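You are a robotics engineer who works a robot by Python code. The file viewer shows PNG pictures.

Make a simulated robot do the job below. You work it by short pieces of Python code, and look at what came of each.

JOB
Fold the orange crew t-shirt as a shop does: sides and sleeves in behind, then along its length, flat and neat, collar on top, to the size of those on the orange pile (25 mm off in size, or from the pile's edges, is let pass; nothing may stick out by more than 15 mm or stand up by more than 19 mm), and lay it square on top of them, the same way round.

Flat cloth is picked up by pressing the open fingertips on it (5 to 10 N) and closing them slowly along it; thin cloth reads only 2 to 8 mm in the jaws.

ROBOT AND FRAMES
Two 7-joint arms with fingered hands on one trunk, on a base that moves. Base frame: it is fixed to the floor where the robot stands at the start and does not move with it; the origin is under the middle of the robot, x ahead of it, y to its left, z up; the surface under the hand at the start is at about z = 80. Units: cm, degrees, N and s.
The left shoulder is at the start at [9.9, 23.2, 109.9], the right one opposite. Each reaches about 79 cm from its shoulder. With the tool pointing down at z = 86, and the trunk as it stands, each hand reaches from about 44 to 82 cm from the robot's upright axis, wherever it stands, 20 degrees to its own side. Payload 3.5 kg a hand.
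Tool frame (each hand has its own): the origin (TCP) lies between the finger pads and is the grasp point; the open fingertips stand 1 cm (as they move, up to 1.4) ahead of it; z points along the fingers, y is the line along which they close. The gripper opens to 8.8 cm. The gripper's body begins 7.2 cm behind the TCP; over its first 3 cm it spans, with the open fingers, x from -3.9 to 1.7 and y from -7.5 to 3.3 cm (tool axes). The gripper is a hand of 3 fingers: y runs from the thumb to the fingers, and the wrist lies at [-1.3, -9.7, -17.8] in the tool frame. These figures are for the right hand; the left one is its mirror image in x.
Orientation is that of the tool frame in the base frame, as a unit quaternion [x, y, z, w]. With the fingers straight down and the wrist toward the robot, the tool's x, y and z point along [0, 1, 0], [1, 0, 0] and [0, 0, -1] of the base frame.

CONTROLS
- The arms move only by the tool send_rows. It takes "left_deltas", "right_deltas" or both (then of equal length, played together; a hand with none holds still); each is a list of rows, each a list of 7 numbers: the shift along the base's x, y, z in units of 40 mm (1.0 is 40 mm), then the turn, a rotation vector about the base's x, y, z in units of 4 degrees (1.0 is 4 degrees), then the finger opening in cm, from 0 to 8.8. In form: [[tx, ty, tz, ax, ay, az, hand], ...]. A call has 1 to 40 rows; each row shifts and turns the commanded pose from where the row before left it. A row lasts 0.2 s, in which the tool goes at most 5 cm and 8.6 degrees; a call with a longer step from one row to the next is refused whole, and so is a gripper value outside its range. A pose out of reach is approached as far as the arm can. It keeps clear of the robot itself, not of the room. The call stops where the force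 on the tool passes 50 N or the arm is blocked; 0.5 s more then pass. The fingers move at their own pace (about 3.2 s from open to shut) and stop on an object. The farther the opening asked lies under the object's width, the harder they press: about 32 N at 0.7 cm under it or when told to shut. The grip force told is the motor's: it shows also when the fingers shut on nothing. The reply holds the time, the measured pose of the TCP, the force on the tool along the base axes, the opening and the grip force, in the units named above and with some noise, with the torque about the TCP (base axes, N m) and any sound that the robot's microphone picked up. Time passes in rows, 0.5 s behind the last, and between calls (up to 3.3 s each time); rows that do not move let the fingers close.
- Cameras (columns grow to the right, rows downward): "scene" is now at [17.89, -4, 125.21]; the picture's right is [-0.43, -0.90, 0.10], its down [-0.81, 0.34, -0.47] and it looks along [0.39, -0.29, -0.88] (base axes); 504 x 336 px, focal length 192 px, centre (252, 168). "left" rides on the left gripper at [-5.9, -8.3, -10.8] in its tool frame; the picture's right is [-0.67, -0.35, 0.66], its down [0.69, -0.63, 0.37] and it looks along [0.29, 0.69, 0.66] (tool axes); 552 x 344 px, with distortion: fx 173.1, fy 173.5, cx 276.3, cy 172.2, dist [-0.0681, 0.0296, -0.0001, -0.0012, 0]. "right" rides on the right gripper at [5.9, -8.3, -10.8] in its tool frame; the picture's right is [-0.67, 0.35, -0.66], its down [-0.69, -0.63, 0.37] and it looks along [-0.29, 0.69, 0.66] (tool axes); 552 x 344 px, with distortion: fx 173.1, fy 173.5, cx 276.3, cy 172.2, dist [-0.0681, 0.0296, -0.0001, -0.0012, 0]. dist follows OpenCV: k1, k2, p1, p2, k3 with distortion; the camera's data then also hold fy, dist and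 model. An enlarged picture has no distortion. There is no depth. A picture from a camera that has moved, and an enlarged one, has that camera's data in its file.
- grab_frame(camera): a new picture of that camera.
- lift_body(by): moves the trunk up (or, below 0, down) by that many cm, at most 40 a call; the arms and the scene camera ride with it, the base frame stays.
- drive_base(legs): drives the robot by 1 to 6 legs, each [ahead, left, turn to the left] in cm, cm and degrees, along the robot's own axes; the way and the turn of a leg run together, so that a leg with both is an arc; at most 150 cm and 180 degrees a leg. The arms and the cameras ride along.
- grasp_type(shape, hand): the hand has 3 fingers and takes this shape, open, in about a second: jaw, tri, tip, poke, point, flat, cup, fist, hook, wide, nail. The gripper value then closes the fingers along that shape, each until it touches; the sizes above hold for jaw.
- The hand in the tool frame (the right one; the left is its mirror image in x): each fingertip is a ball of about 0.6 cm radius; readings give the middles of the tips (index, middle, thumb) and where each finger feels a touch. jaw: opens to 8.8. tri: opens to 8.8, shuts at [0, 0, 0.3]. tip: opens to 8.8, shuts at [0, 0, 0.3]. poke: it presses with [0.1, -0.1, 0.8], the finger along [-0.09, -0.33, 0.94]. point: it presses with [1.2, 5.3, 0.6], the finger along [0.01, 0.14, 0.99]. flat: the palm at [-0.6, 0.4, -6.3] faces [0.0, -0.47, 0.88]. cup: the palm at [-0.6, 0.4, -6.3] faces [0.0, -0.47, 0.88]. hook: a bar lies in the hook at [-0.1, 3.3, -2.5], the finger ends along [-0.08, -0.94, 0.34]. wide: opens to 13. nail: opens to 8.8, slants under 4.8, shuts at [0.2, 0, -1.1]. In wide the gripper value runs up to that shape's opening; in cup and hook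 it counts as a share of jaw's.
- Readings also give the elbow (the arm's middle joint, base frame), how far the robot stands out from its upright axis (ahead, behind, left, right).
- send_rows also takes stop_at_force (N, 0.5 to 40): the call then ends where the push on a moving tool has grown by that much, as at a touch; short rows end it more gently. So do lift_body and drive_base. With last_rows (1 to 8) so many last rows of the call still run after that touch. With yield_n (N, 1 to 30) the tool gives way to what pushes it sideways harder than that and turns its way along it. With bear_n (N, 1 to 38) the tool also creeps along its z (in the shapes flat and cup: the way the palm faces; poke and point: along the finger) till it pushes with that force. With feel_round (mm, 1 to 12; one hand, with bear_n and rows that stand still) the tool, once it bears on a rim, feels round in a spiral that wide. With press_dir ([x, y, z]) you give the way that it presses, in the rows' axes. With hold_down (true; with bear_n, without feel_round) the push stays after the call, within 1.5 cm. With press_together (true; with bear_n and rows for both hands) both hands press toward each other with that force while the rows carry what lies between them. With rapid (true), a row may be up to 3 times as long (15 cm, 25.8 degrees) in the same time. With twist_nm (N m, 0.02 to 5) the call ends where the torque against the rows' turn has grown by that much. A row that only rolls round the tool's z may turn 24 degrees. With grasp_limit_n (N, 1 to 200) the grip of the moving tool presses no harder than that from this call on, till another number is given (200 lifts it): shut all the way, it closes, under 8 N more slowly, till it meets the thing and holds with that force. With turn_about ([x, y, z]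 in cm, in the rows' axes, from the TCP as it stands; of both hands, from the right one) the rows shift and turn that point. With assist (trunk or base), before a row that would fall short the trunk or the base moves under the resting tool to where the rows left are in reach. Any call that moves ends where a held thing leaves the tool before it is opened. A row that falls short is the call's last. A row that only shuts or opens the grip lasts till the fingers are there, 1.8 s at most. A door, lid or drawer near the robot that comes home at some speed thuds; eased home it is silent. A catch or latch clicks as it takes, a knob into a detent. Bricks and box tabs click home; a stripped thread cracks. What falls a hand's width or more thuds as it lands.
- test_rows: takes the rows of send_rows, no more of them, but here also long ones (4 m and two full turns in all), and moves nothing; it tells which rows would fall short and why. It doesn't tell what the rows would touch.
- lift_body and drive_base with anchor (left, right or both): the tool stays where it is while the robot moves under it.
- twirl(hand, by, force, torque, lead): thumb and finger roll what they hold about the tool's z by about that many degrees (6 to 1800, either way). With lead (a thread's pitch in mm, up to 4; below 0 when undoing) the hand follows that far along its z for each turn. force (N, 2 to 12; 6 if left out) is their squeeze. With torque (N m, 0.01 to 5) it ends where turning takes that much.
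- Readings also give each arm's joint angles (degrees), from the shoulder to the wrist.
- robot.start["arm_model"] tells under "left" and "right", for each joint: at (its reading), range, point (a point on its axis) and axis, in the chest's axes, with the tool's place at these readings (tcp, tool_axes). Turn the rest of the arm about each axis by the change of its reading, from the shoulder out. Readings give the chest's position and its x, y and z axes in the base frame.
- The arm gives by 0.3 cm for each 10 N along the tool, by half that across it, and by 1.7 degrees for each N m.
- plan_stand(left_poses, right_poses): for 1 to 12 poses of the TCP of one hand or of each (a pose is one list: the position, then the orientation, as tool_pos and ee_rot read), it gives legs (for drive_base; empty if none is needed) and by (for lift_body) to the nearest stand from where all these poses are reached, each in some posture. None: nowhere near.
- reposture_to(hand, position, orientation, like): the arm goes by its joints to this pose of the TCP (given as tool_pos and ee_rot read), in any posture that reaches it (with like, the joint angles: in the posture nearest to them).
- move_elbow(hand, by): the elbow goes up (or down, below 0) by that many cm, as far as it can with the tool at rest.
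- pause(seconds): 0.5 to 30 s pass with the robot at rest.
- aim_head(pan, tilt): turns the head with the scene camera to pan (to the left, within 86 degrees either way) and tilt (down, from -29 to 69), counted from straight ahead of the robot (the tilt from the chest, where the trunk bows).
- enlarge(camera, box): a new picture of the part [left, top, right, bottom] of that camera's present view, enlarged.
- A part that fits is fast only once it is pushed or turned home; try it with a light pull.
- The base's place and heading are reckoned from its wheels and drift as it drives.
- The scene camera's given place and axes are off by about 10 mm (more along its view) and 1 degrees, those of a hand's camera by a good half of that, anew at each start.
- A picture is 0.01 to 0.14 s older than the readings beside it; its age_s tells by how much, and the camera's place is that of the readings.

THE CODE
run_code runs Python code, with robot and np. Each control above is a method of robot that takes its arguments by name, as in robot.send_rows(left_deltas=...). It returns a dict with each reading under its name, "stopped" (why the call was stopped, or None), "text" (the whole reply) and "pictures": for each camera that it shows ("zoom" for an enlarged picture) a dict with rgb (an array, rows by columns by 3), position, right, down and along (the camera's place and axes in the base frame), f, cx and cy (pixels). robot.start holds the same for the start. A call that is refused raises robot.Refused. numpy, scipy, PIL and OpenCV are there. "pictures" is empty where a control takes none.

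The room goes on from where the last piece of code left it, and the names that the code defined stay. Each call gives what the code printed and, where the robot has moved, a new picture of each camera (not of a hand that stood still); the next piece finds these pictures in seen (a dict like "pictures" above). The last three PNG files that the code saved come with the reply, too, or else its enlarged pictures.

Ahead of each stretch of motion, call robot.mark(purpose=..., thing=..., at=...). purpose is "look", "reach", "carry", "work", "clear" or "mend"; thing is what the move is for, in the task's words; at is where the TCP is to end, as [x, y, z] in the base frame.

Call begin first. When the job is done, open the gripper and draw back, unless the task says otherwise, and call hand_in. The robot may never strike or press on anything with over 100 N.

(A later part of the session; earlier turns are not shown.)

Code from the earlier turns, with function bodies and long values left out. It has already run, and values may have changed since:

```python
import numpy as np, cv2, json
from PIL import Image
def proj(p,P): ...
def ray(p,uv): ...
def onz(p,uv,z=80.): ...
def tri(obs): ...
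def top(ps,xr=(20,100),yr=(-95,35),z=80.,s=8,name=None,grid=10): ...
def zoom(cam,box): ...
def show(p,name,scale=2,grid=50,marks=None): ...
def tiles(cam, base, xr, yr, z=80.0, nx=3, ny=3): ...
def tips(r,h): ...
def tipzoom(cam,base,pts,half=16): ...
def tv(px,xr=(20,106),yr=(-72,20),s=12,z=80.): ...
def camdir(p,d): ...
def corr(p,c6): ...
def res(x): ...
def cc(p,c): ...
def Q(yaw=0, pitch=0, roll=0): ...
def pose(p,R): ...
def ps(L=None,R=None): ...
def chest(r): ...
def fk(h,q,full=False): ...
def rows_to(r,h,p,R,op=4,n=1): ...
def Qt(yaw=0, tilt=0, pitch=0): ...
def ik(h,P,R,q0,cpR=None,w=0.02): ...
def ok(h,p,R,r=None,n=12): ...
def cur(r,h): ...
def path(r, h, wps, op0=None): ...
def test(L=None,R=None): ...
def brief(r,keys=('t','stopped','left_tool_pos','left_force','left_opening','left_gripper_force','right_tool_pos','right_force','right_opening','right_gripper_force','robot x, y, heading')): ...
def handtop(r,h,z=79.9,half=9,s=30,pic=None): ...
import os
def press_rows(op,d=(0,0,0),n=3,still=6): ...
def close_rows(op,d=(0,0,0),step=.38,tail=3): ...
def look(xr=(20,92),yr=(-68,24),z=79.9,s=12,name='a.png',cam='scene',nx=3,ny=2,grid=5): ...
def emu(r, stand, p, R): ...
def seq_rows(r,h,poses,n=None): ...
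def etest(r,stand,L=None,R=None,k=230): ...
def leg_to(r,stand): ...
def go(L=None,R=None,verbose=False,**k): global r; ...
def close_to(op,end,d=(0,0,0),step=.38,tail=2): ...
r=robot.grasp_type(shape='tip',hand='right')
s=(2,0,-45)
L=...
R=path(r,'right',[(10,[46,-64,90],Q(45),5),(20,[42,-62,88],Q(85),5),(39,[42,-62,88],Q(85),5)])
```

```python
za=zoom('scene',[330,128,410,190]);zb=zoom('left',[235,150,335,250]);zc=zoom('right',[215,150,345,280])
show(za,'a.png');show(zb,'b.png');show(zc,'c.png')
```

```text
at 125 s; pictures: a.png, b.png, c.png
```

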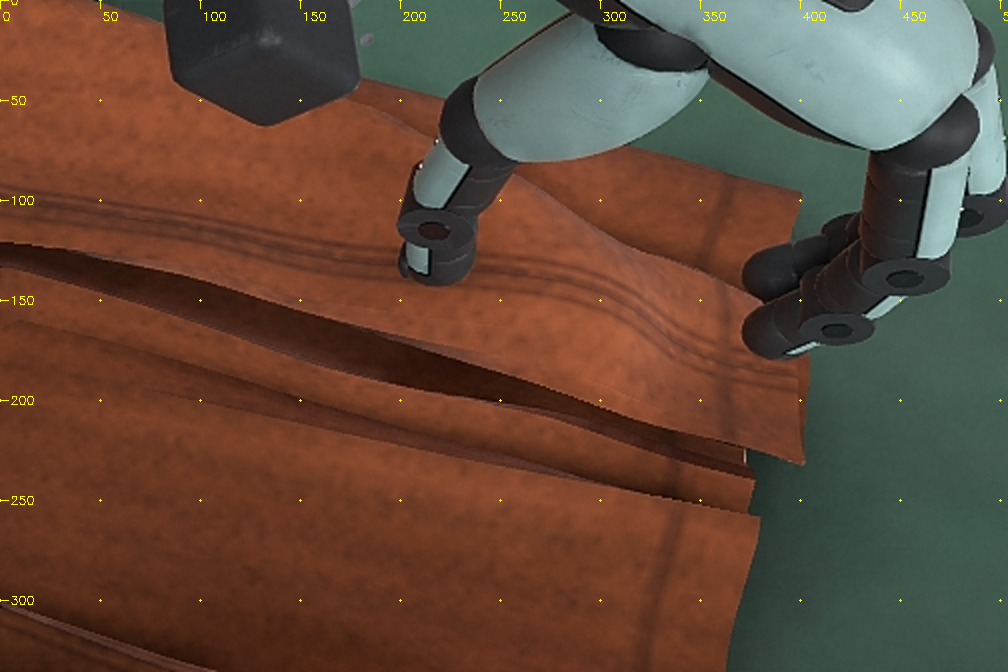

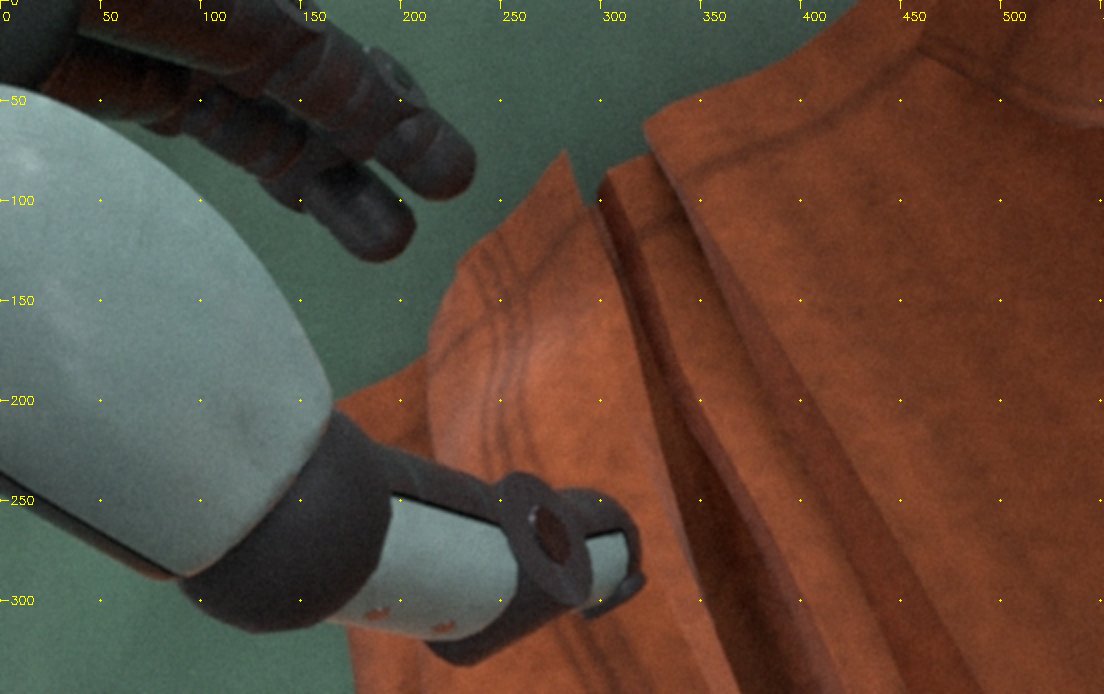

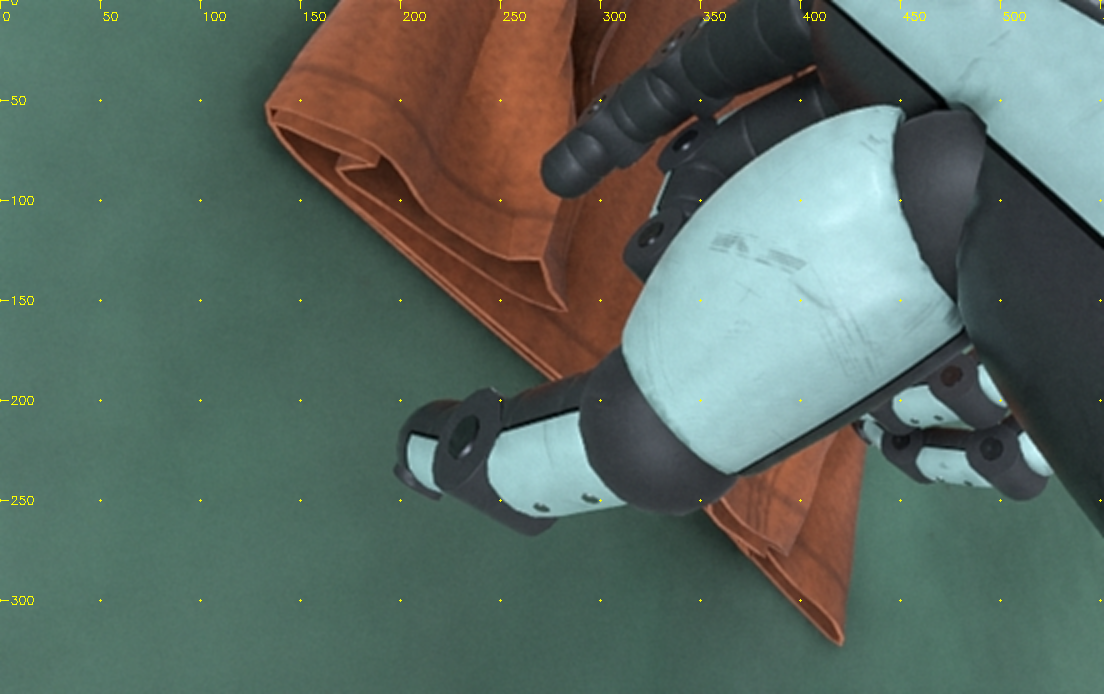

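```python
zac=cc(za,'scene');zbc=cc(zb,'left');zcc=cc(zc,'right')
for n,a,b in [('cap inner',(402,232),(283,76)),('ridge1',(380,258),(321,63)),('ridge2',(377,239),(304,86)),('seam end',(401,188),(243,120))]:
    X,e=tri([(zac,a),(zbc,b)]);print(n,X.round(1),e)
X,e=tri([(zac,(400,96)),(zcc,(420,321))]);print('outer corner',X.round(1),e)
X,e=tri([(zbc,(228,134)),(zcc,(393,277))]);print('overhang',X.round(1),e)
X,e=tri([(zbc,(243,120)),(zcc,(379,274))]);print('seam end',X.round(1),e)
```

```text
cap inner [ 54.1 -59.3  81.8] [0.02, 0.02]
ridge1 [ 52.6 -58.6  81.7] [0.01, 0.01]
ridge2 [ 53.7 -58.5  81.5] [0.0, 0.0]
seam end [ 56.6 -59.4  81.5] [0.06, 0.06]
outer corner [ 62.6 -59.7  80.6] [0.08, 0.08]
overhang [ 57.4 -59.2  81.9] [0.21, 0.21]
seam end [ 56.6 -59.4  81.6] [0.13, 0.13]
at 125 s; pictures: none, as the robot has not moved
```

```python
robot.mark(purpose='mend',thing='concertinaed far flap at the hem of the orange t-shirt',at=[57,-57,82.1])
L=path(r,'left',[(10,[57,-56.8,85.5],Q(-12,-5),3.5),(15,[57,-57,82.1],Q(-8,-5),3.5),(16,[57,-57,82.1],Q(-8,-5),3.5),(25,[57,-57,82.0],Q(-8,-3),0),(28,[57,-57,82.0],Q(-8,-3),0)],op0=4.9)
go(L,None,grasp_limit_n=10);print(r['left_fingertips'])
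show(zoom('left',[200,130,380,290]),'a.png',grid=0);show(zoom('right',[215,150,345,280]),'b.png',grid=0)
```

```text
t: 130.8 | stopped: None | left_tool_pos: [56.96, -57.03, 82.04] | left_force: [1.0, 0.4, 1.4] | left_opening: 0.99 | left_gripper_force: 10.0 | right_tool_pos: [42.0, -62.02, 87.98] | right_force: [-0.7, -1.1, 0.9] | right_opening: 4.78 | right_gripper_force: 0.0 | robot x, y, heading: [6.54, -40.42, -17.8]
[[-0.36, 0.86, 0.14], [0.84, 0.88, 0.18], [0.02, -0.52, 0.16]]
at 131 s; pictures: scene, left, a.png, b.png
```

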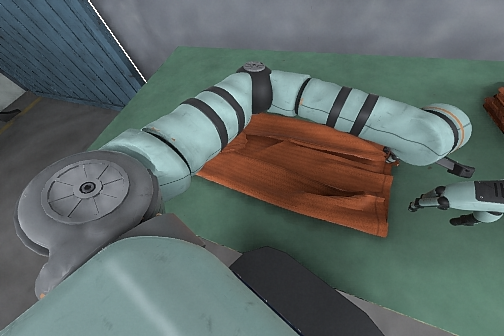

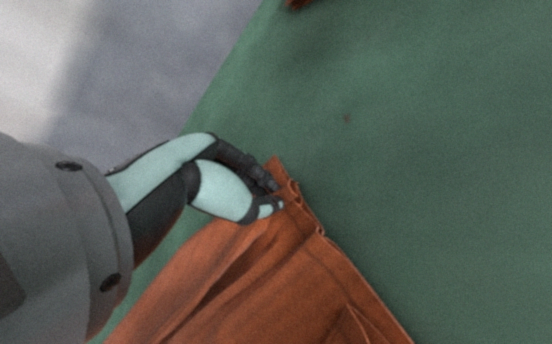

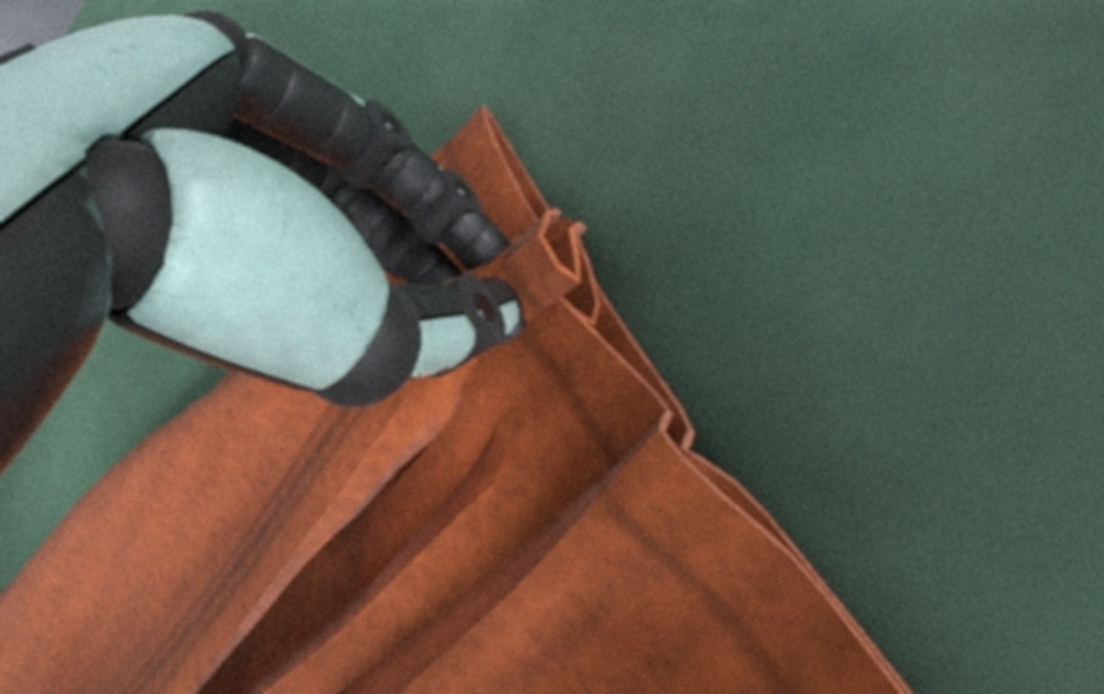

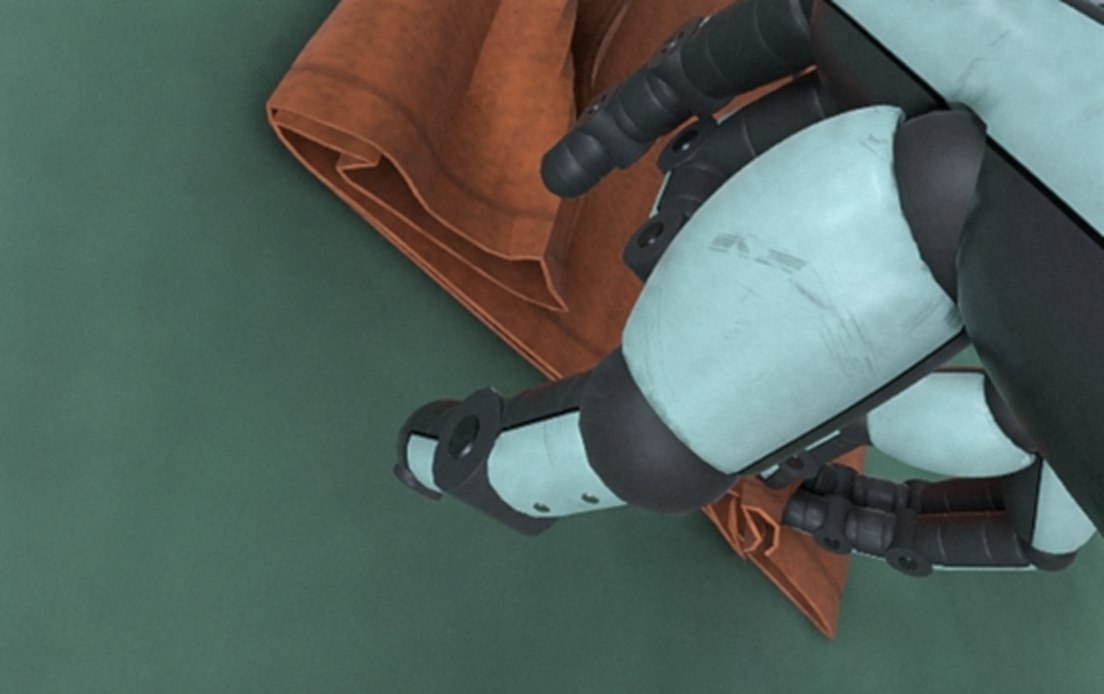

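```python
robot.mark(purpose='mend',thing='concertinaed far flap at the hem of the orange t-shirt',at=[70.5,-57.4,85.5])
L=path(r,'left',[(7,[62,-57.1,87],Q(-10,-3),0),(16,[70.5,-57.4,85.5],Q(-12,-5),0)])
go(L,None);print(r['left_fingertips'])
show(zoom('left',[130,100,430,344]),'a.png',grid=0);show(zoom('right',[200,130,380,320]),'b.png',grid=0);T=look(xr=(24,98),yr=(-70,22),name='c.png')
```

```text
t: 134.3 | stopped: None | left_tool_pos: [70.5, -57.38, 85.39] | left_force: [-0.1, 0.3, -2.3] | left_opening: 0.94 | left_gripper_force: 10.1 | right_tool_pos: [42.01, -62.03, 87.98] | right_force: [-1.0, -1.0, 0.8] | right_opening: 4.78 | right_gripper_force: 0.0 | robot x, y, heading: [6.54, -40.42, -17.8]
[[-0.49, 0.81, 0.27], [0.84, 0.88, 0.18], [-0.11, -0.55, 0.14]]
at 135 s; pictures: scene, left, a.png, b.png, c.png
```

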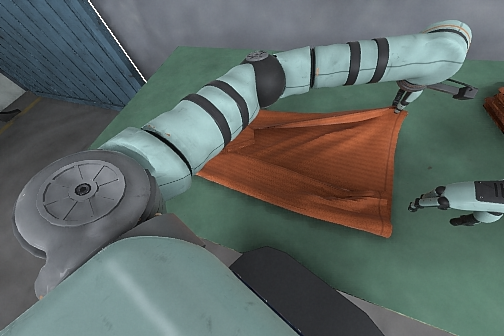

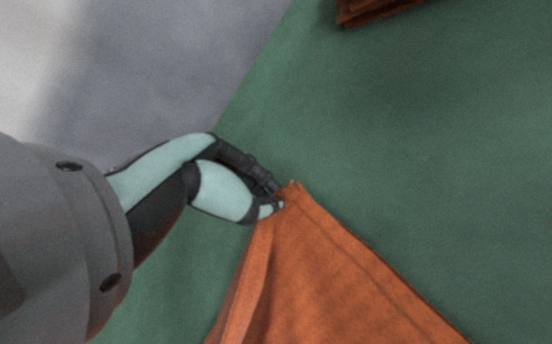

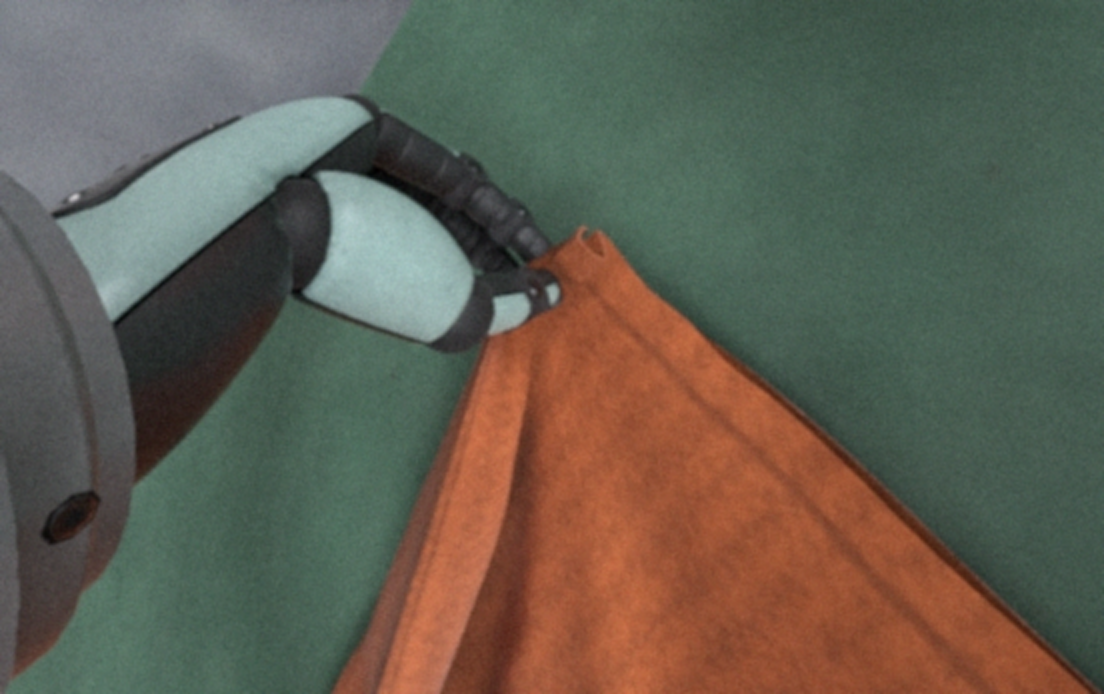

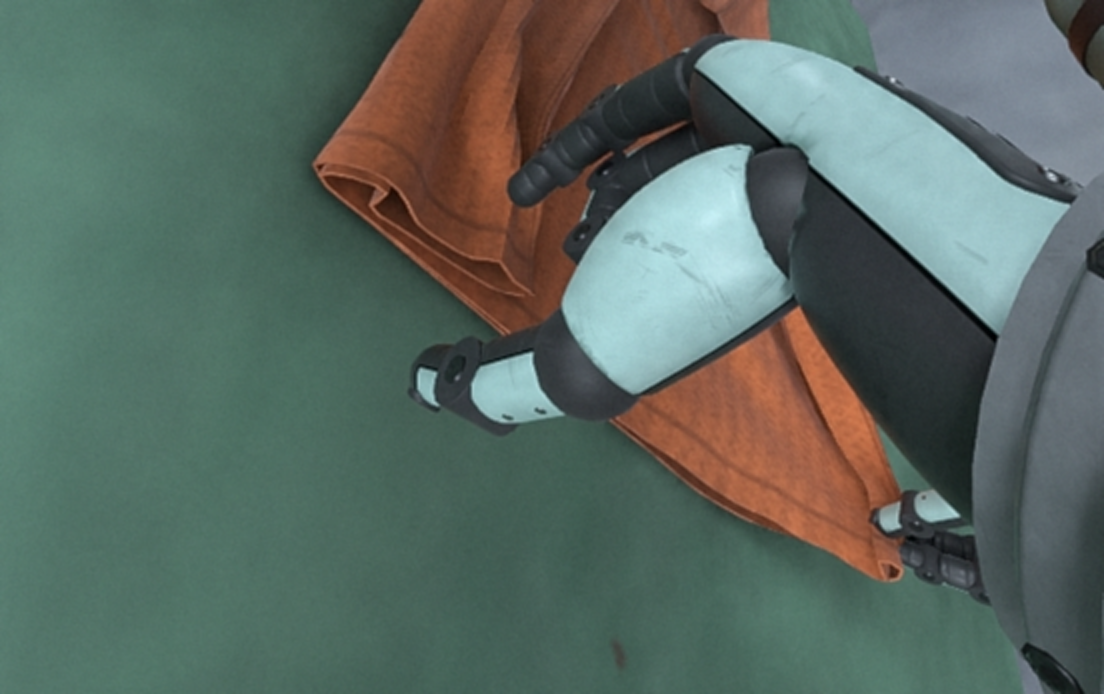

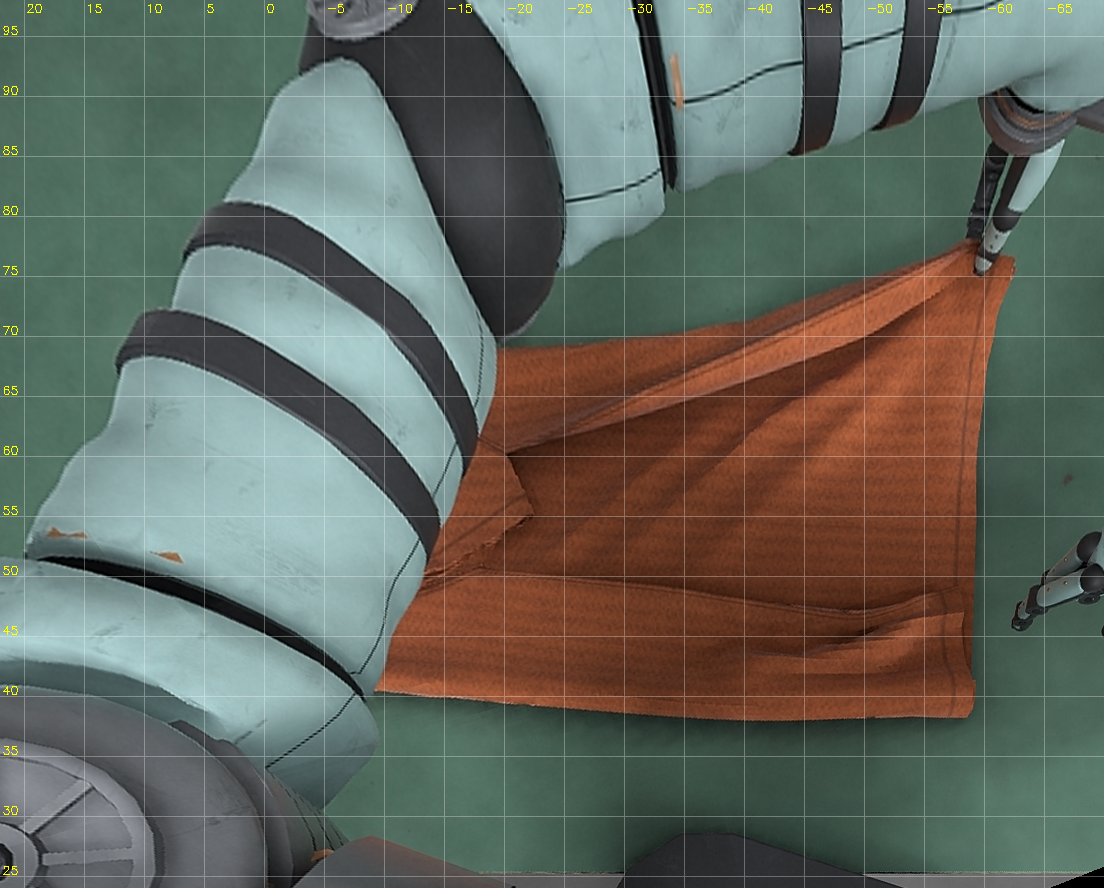

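```python
robot.mark(purpose='work',thing='far flap at the hem of the orange t-shirt: fold in',at=[60.5,-57.7,82.8])
L=path(r,'left',[(5,[68,-57.4,85.5],Q(-14,0),0),(10,[64.5,-57.5,86.3],Q(-16,6),0),(15,[61.5,-57.7,85],Q(-18,12),0),(19,[60.5,-57.7,82.8],Q(-18,16),0)])
go(L,None);print(r['left_fingertips'])
show(zoom('left',[130,100,430,344]),'a.png',grid=0);show(zoom('right',[200,130,380,320]),'b.png',grid=0);T=look(xr=(24,98),yr=(-70,22),name='c.png')
```

```text
t: 138.9 | stopped: None | left_tool_pos: [60.53, -57.67, 82.86] | left_force: [1.3, -0.9, -0.6] | left_opening: 0.94 | left_gripper_force: 10.2 | right_tool_pos: [42.02, -62.03, 87.97] | right_force: [-0.2, -1.1, 0.3] | right_opening: 4.78 | right_gripper_force: 0.0 | robot x, y, heading: [6.54, -40.42, -17.8]
[[-0.48, 0.92, 0.21], [0.84, 0.88, 0.18], [-0.05, -0.54, -0.01]]
at 139 s; pictures: scene, left, a.png, b.png, c.png
```

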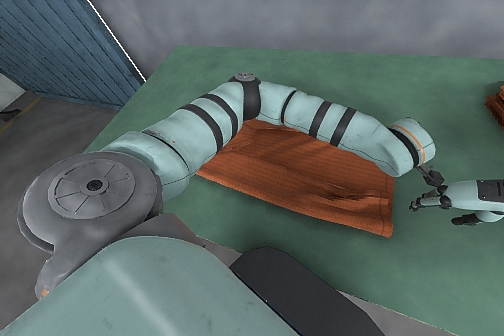

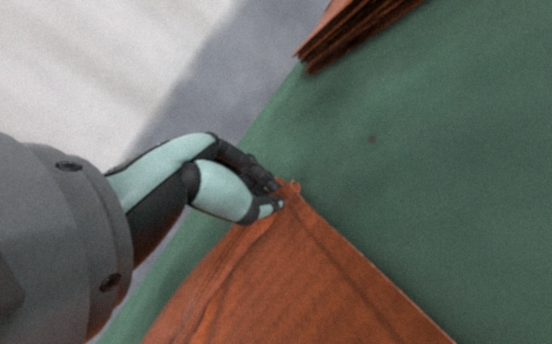

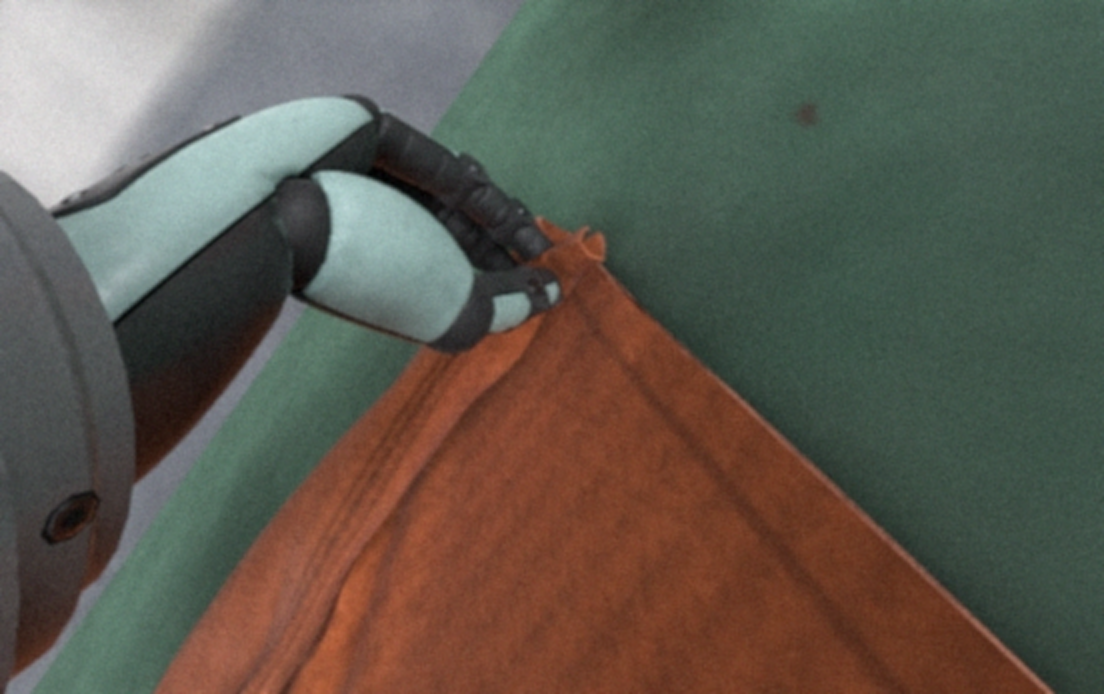

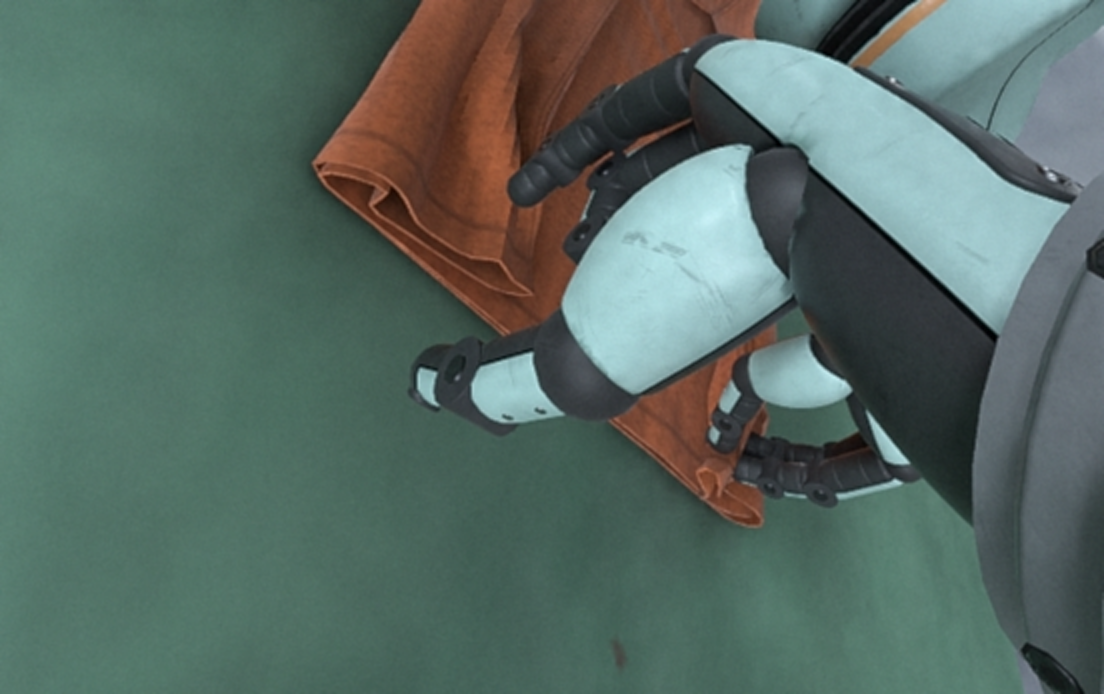

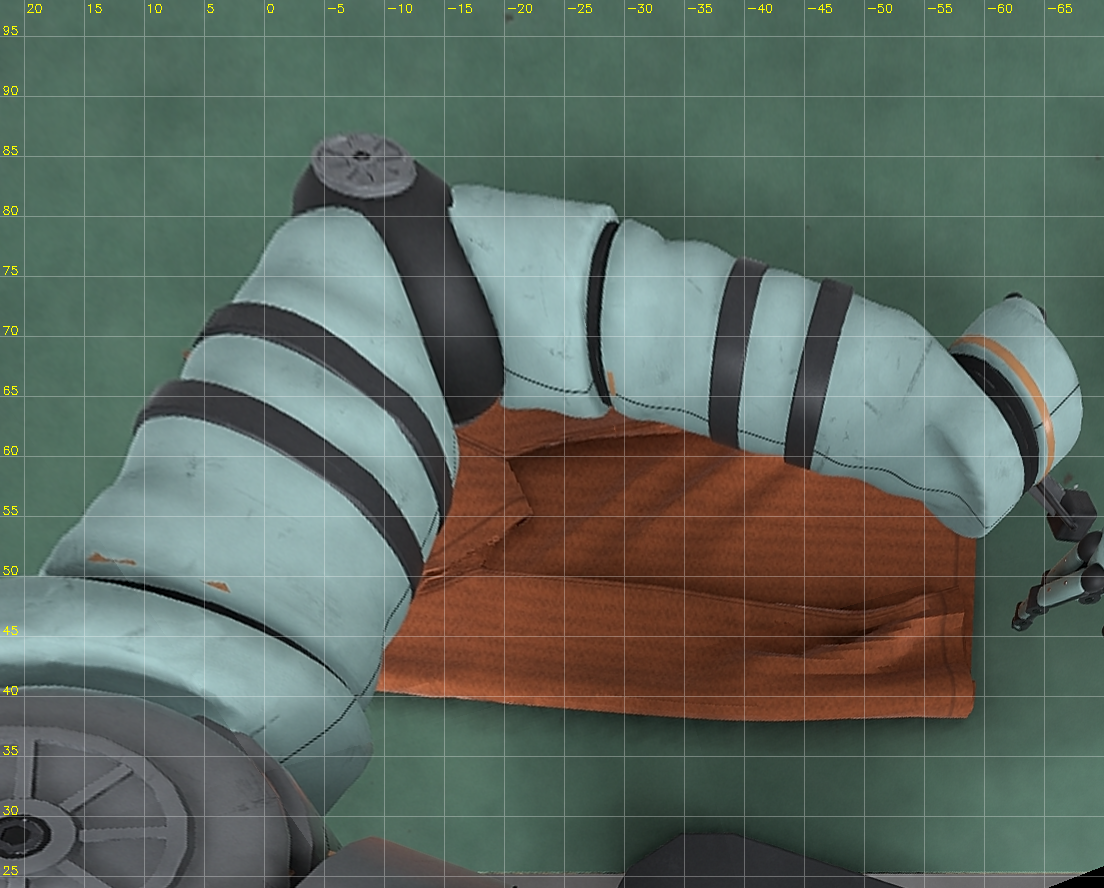

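```python
T=look(cam='left',xr=(34,74),yr=(-66,-20),z=80.8,s=20,name='a.png',nx=2,ny=2,grid=2)
T=look(cam='right',xr=(34,74),yr=(-66,-20),z=80.8,s=20,name='b.png',nx=2,ny=2,grid=2)
```

```text
at 139 s; pictures: a.png, b.png
```

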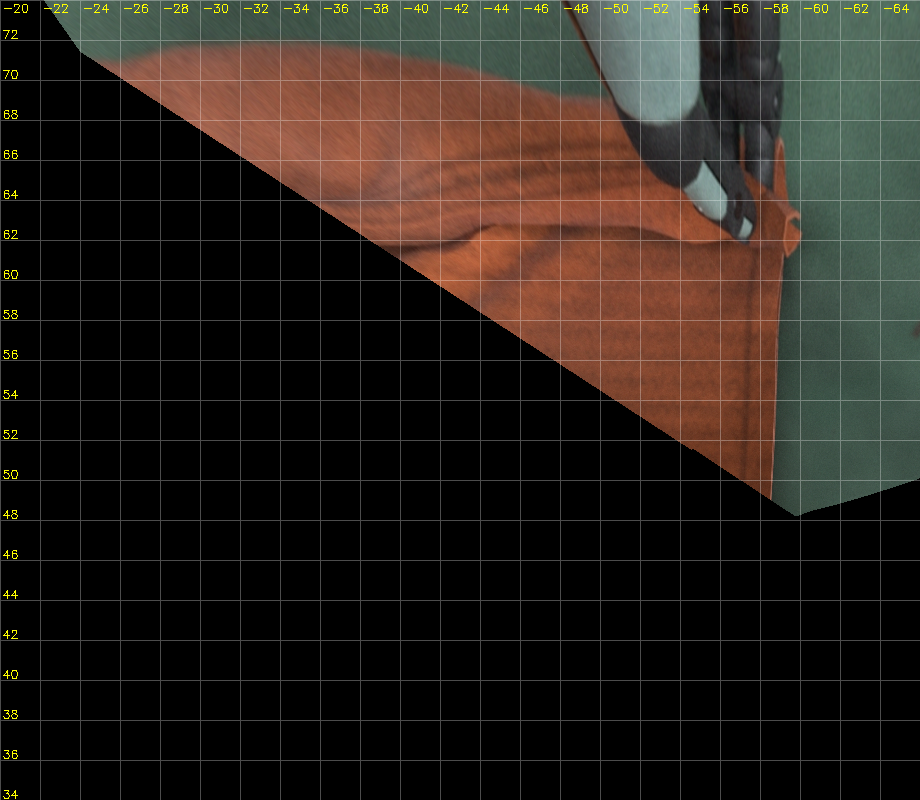

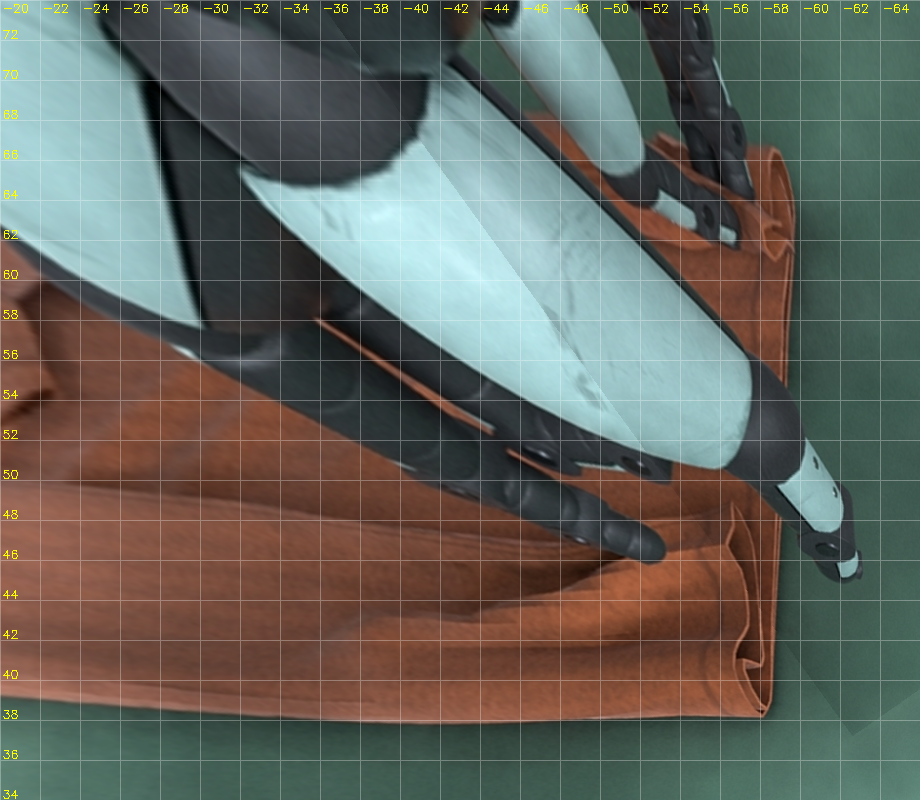

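```python
L=path(r,'left',[(6,[59.3,-58.8,82.6],Q(-20,14),0),(7,[59.3,-58.8,82.6],Q(-20,14),0),(13,[58.8,-58.8,82.9],Q(-22,6),3),(17,[58.3,-58.8,86],Q(-35,3),4),(25,[59.5,-58,87],Q(-92,0),4.8)])
go(L,None);print(r['left_fingertips'])
T=look(xr=(24,98),yr=(-70,22),name='a.png');show(zoom('left',[130,100,430,344]),'b.png',grid=0);show(zoom('right',[200,130,380,320]),'c.png',grid=0)
```

```text
t: 144.3 | stopped: None | left_tool_pos: [59.46, -58.0, 86.98] | left_force: [0.7, 0.8, -2.1] | left_opening: 4.66 | left_gripper_force: 0.0 | right_tool_pos: [42.03, -62.02, 87.97] | right_force: [-0.2, -1.5, -0.5] | right_opening: 4.78 | right_gripper_force: 0.2 | robot x, y, heading: [6.54, -40.42, -17.8]
[[-0.46, 2.95, 0.35], [0.99, 2.82, 0.3], [0.04, -2.98, 0.22]]
at 144 s; pictures: scene, left, a.png, b.png, c.png
```

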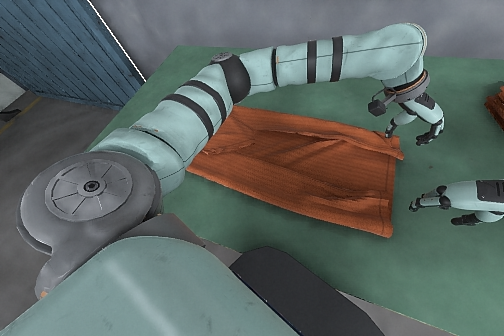

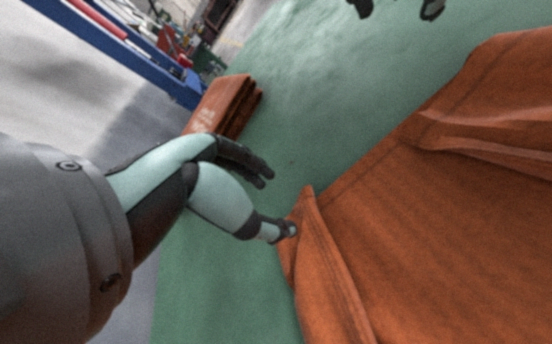

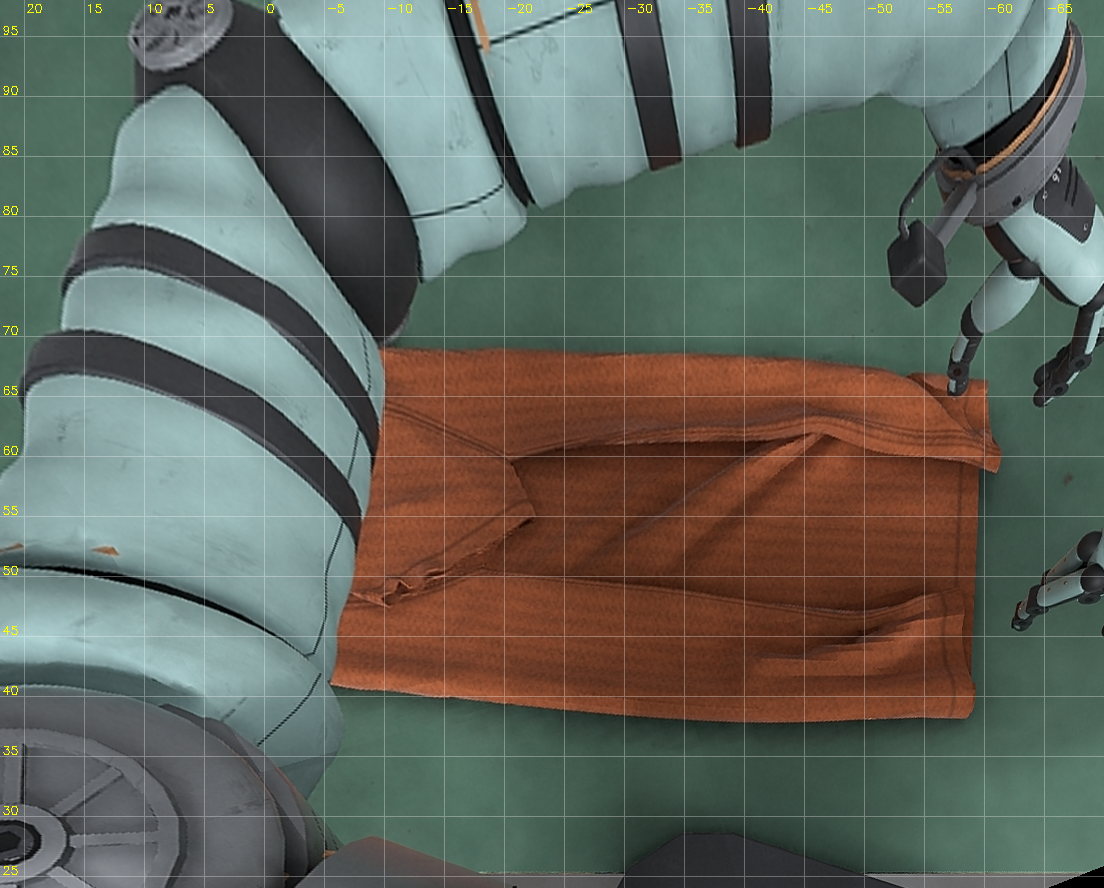

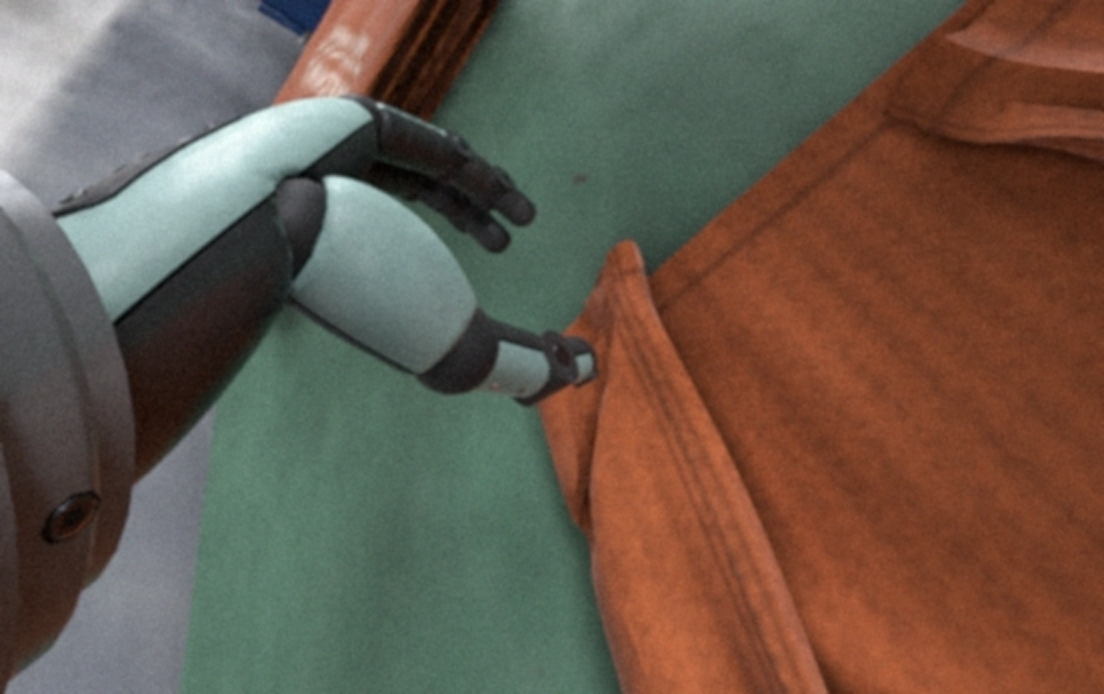

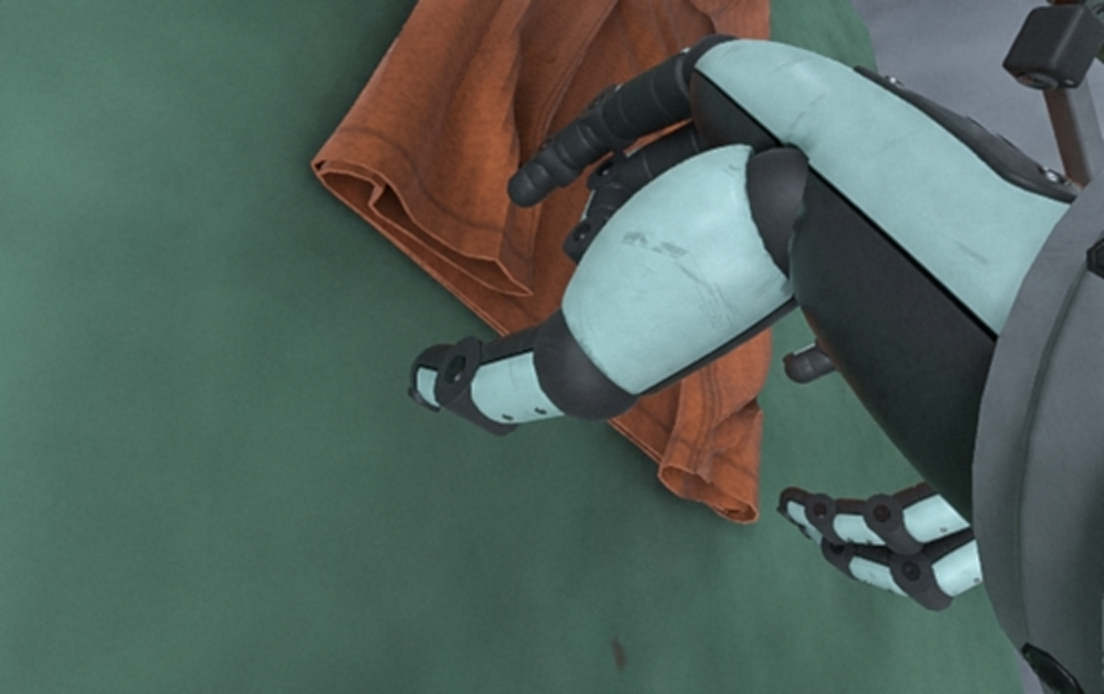

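```python
robot.mark(purpose='reach',thing='hem of the orange t-shirt',at=[42.5,-56.3,81.2])
r=robot.grasp_type(shape='jaw',hand='right')
L=path(r,'left',[(10,[61,-57.5,83.2],Q(-92),5)])
R=path(r,'right',[(6,[42.5,-57,86],Q(88),5),(10,[42.5,-56.3,83.2],Q(88),5)],op0=7)
go(L,R);print(r['left_fingertips'],r['right_fingertips'])
Image.fromarray(np.hstack([handtop(r,'left',z=80.3),handtop(r,'right',z=80.3)])).save('a.png');os.remove('tmp.png')
```

```text
t: 147.8 | stopped: None | left_tool_pos: [61.05, -57.46, 83.17] | left_force: [-1.0, 0.0, -1.1] | left_opening: 4.9 | left_gripper_force: 0.0 | right_tool_pos: [42.51, -56.28, 83.19] | right_force: [-1.6, -1.2, 1.0] | right_opening: 4.99 | right_gripper_force: 0.0 | robot x, y, heading: [6.54, -40.42, -17.8]
[[-0.51, 3.09, 0.36], [1.06, 3.18, 0.3], [0.04, -3.05, 0.25]] [[0.54, 3.17, 0.28], [-0.98, 3.1, 0.29], [-0.08, -3.03, 0.33]]
at 148 s; pictures: scene, right, left, a.png
```

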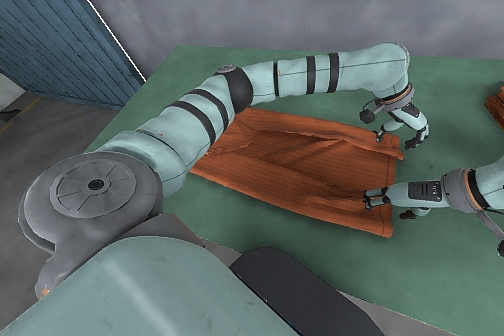

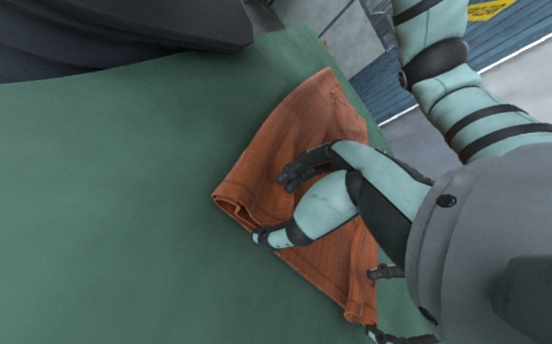

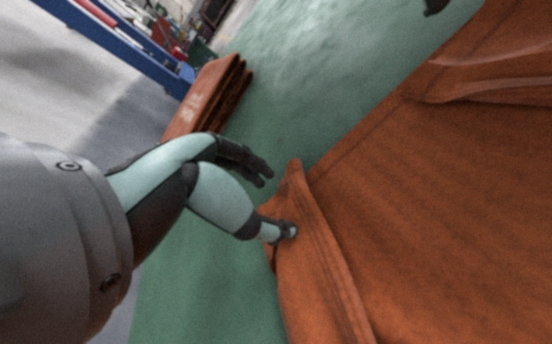

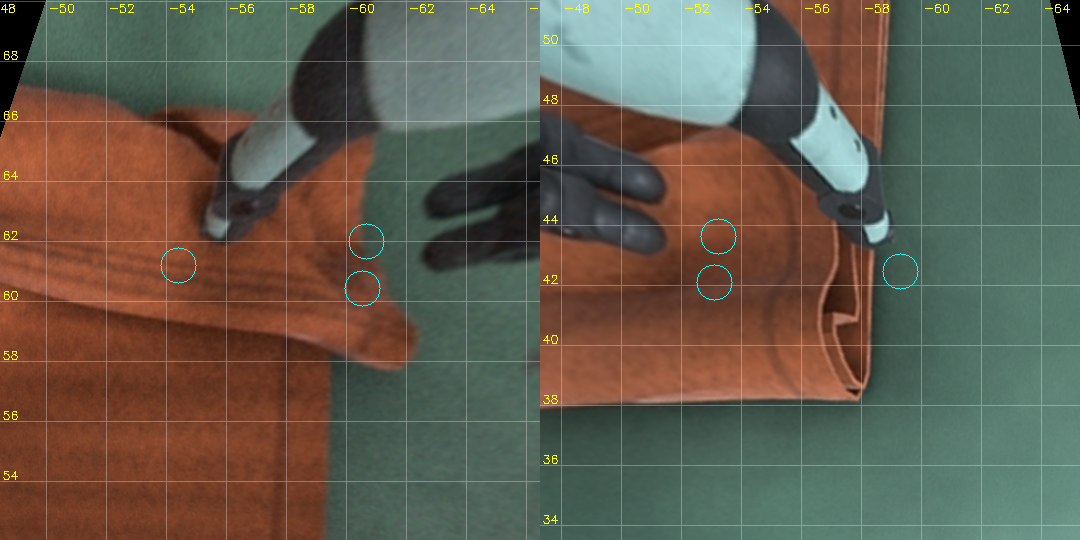

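```python
r=robot.send_rows(left_deltas=press_rows(5,(0,.1,-1.6),n=4,still=5),right_deltas=press_rows(5,(0,.3,-1.6),n=4,still=5),bear_n=7);brief(r);print(r['left_fingertips'],r['right_fingertips'])
if r['left_force'][2]>3.5 and r['right_force'][2]>3.5:
    r=robot.send_rows(left_deltas=close_to(5,0),right_deltas=close_to(5,0),bear_n=7,grasp_limit_n=16);brief(r);print(r['left_fingertips'],r['right_fingertips'])
show(zoom('left',[190,110,430,300]),'a.png',grid=0);show(zoom('right',[170,130,390,330]),'b.png',grid=0);T=look(xr=(24,98),yr=(-70,22),name='c.png')
```

```text
t: 149.9 | stopped: None | left_tool_pos: [60.97, -57.44, 81.26] | left_force: [0.0, -1.2, 7.2] | left_opening: 5.15 | left_gripper_force: 0.1 | right_tool_pos: [42.49, -55.92, 81.2] | right_force: [-1.5, -0.6, 5.7] | right_opening: 4.98 | right_gripper_force: 0.0 | robot x, y, heading: [6.54, -40.43, -17.8]
[[-0.51, 3.09, 0.36], [1.06, 3.18, 0.3], [0.06, -3.2, 0.28]] [[0.54, 3.17, 0.28], [-0.98, 3.1, 0.29], [-0.08, -3.03, 0.33]]
t: 158.0 | stopped: None | left_tool_pos: [61.0, -57.41, 81.15] | left_force: [-1.7, 0.1, 7.7] | left_opening: 0.82 | left_gripper_force: 16.2 | right_tool_pos: [42.51, -55.9, 81.11] | right_force: [0.0, 0.1, 7.8] | right_opening: 0.82 | right_gripper_force: 15.7 | robot x, y, heading: [6.54, -40.42, -17.8]
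[[-0.33, 0.95, 0.32], [0.95, 1.01, 0.25], [-0.03, -0.57, 0.06]] [[0.5, 0.81, 0.3], [-0.93, 0.89, 0.19], [0.09, -0.48, 0.16]]
at 158 s; pictures: scene, right, left, a.png, b.png, c.png
```

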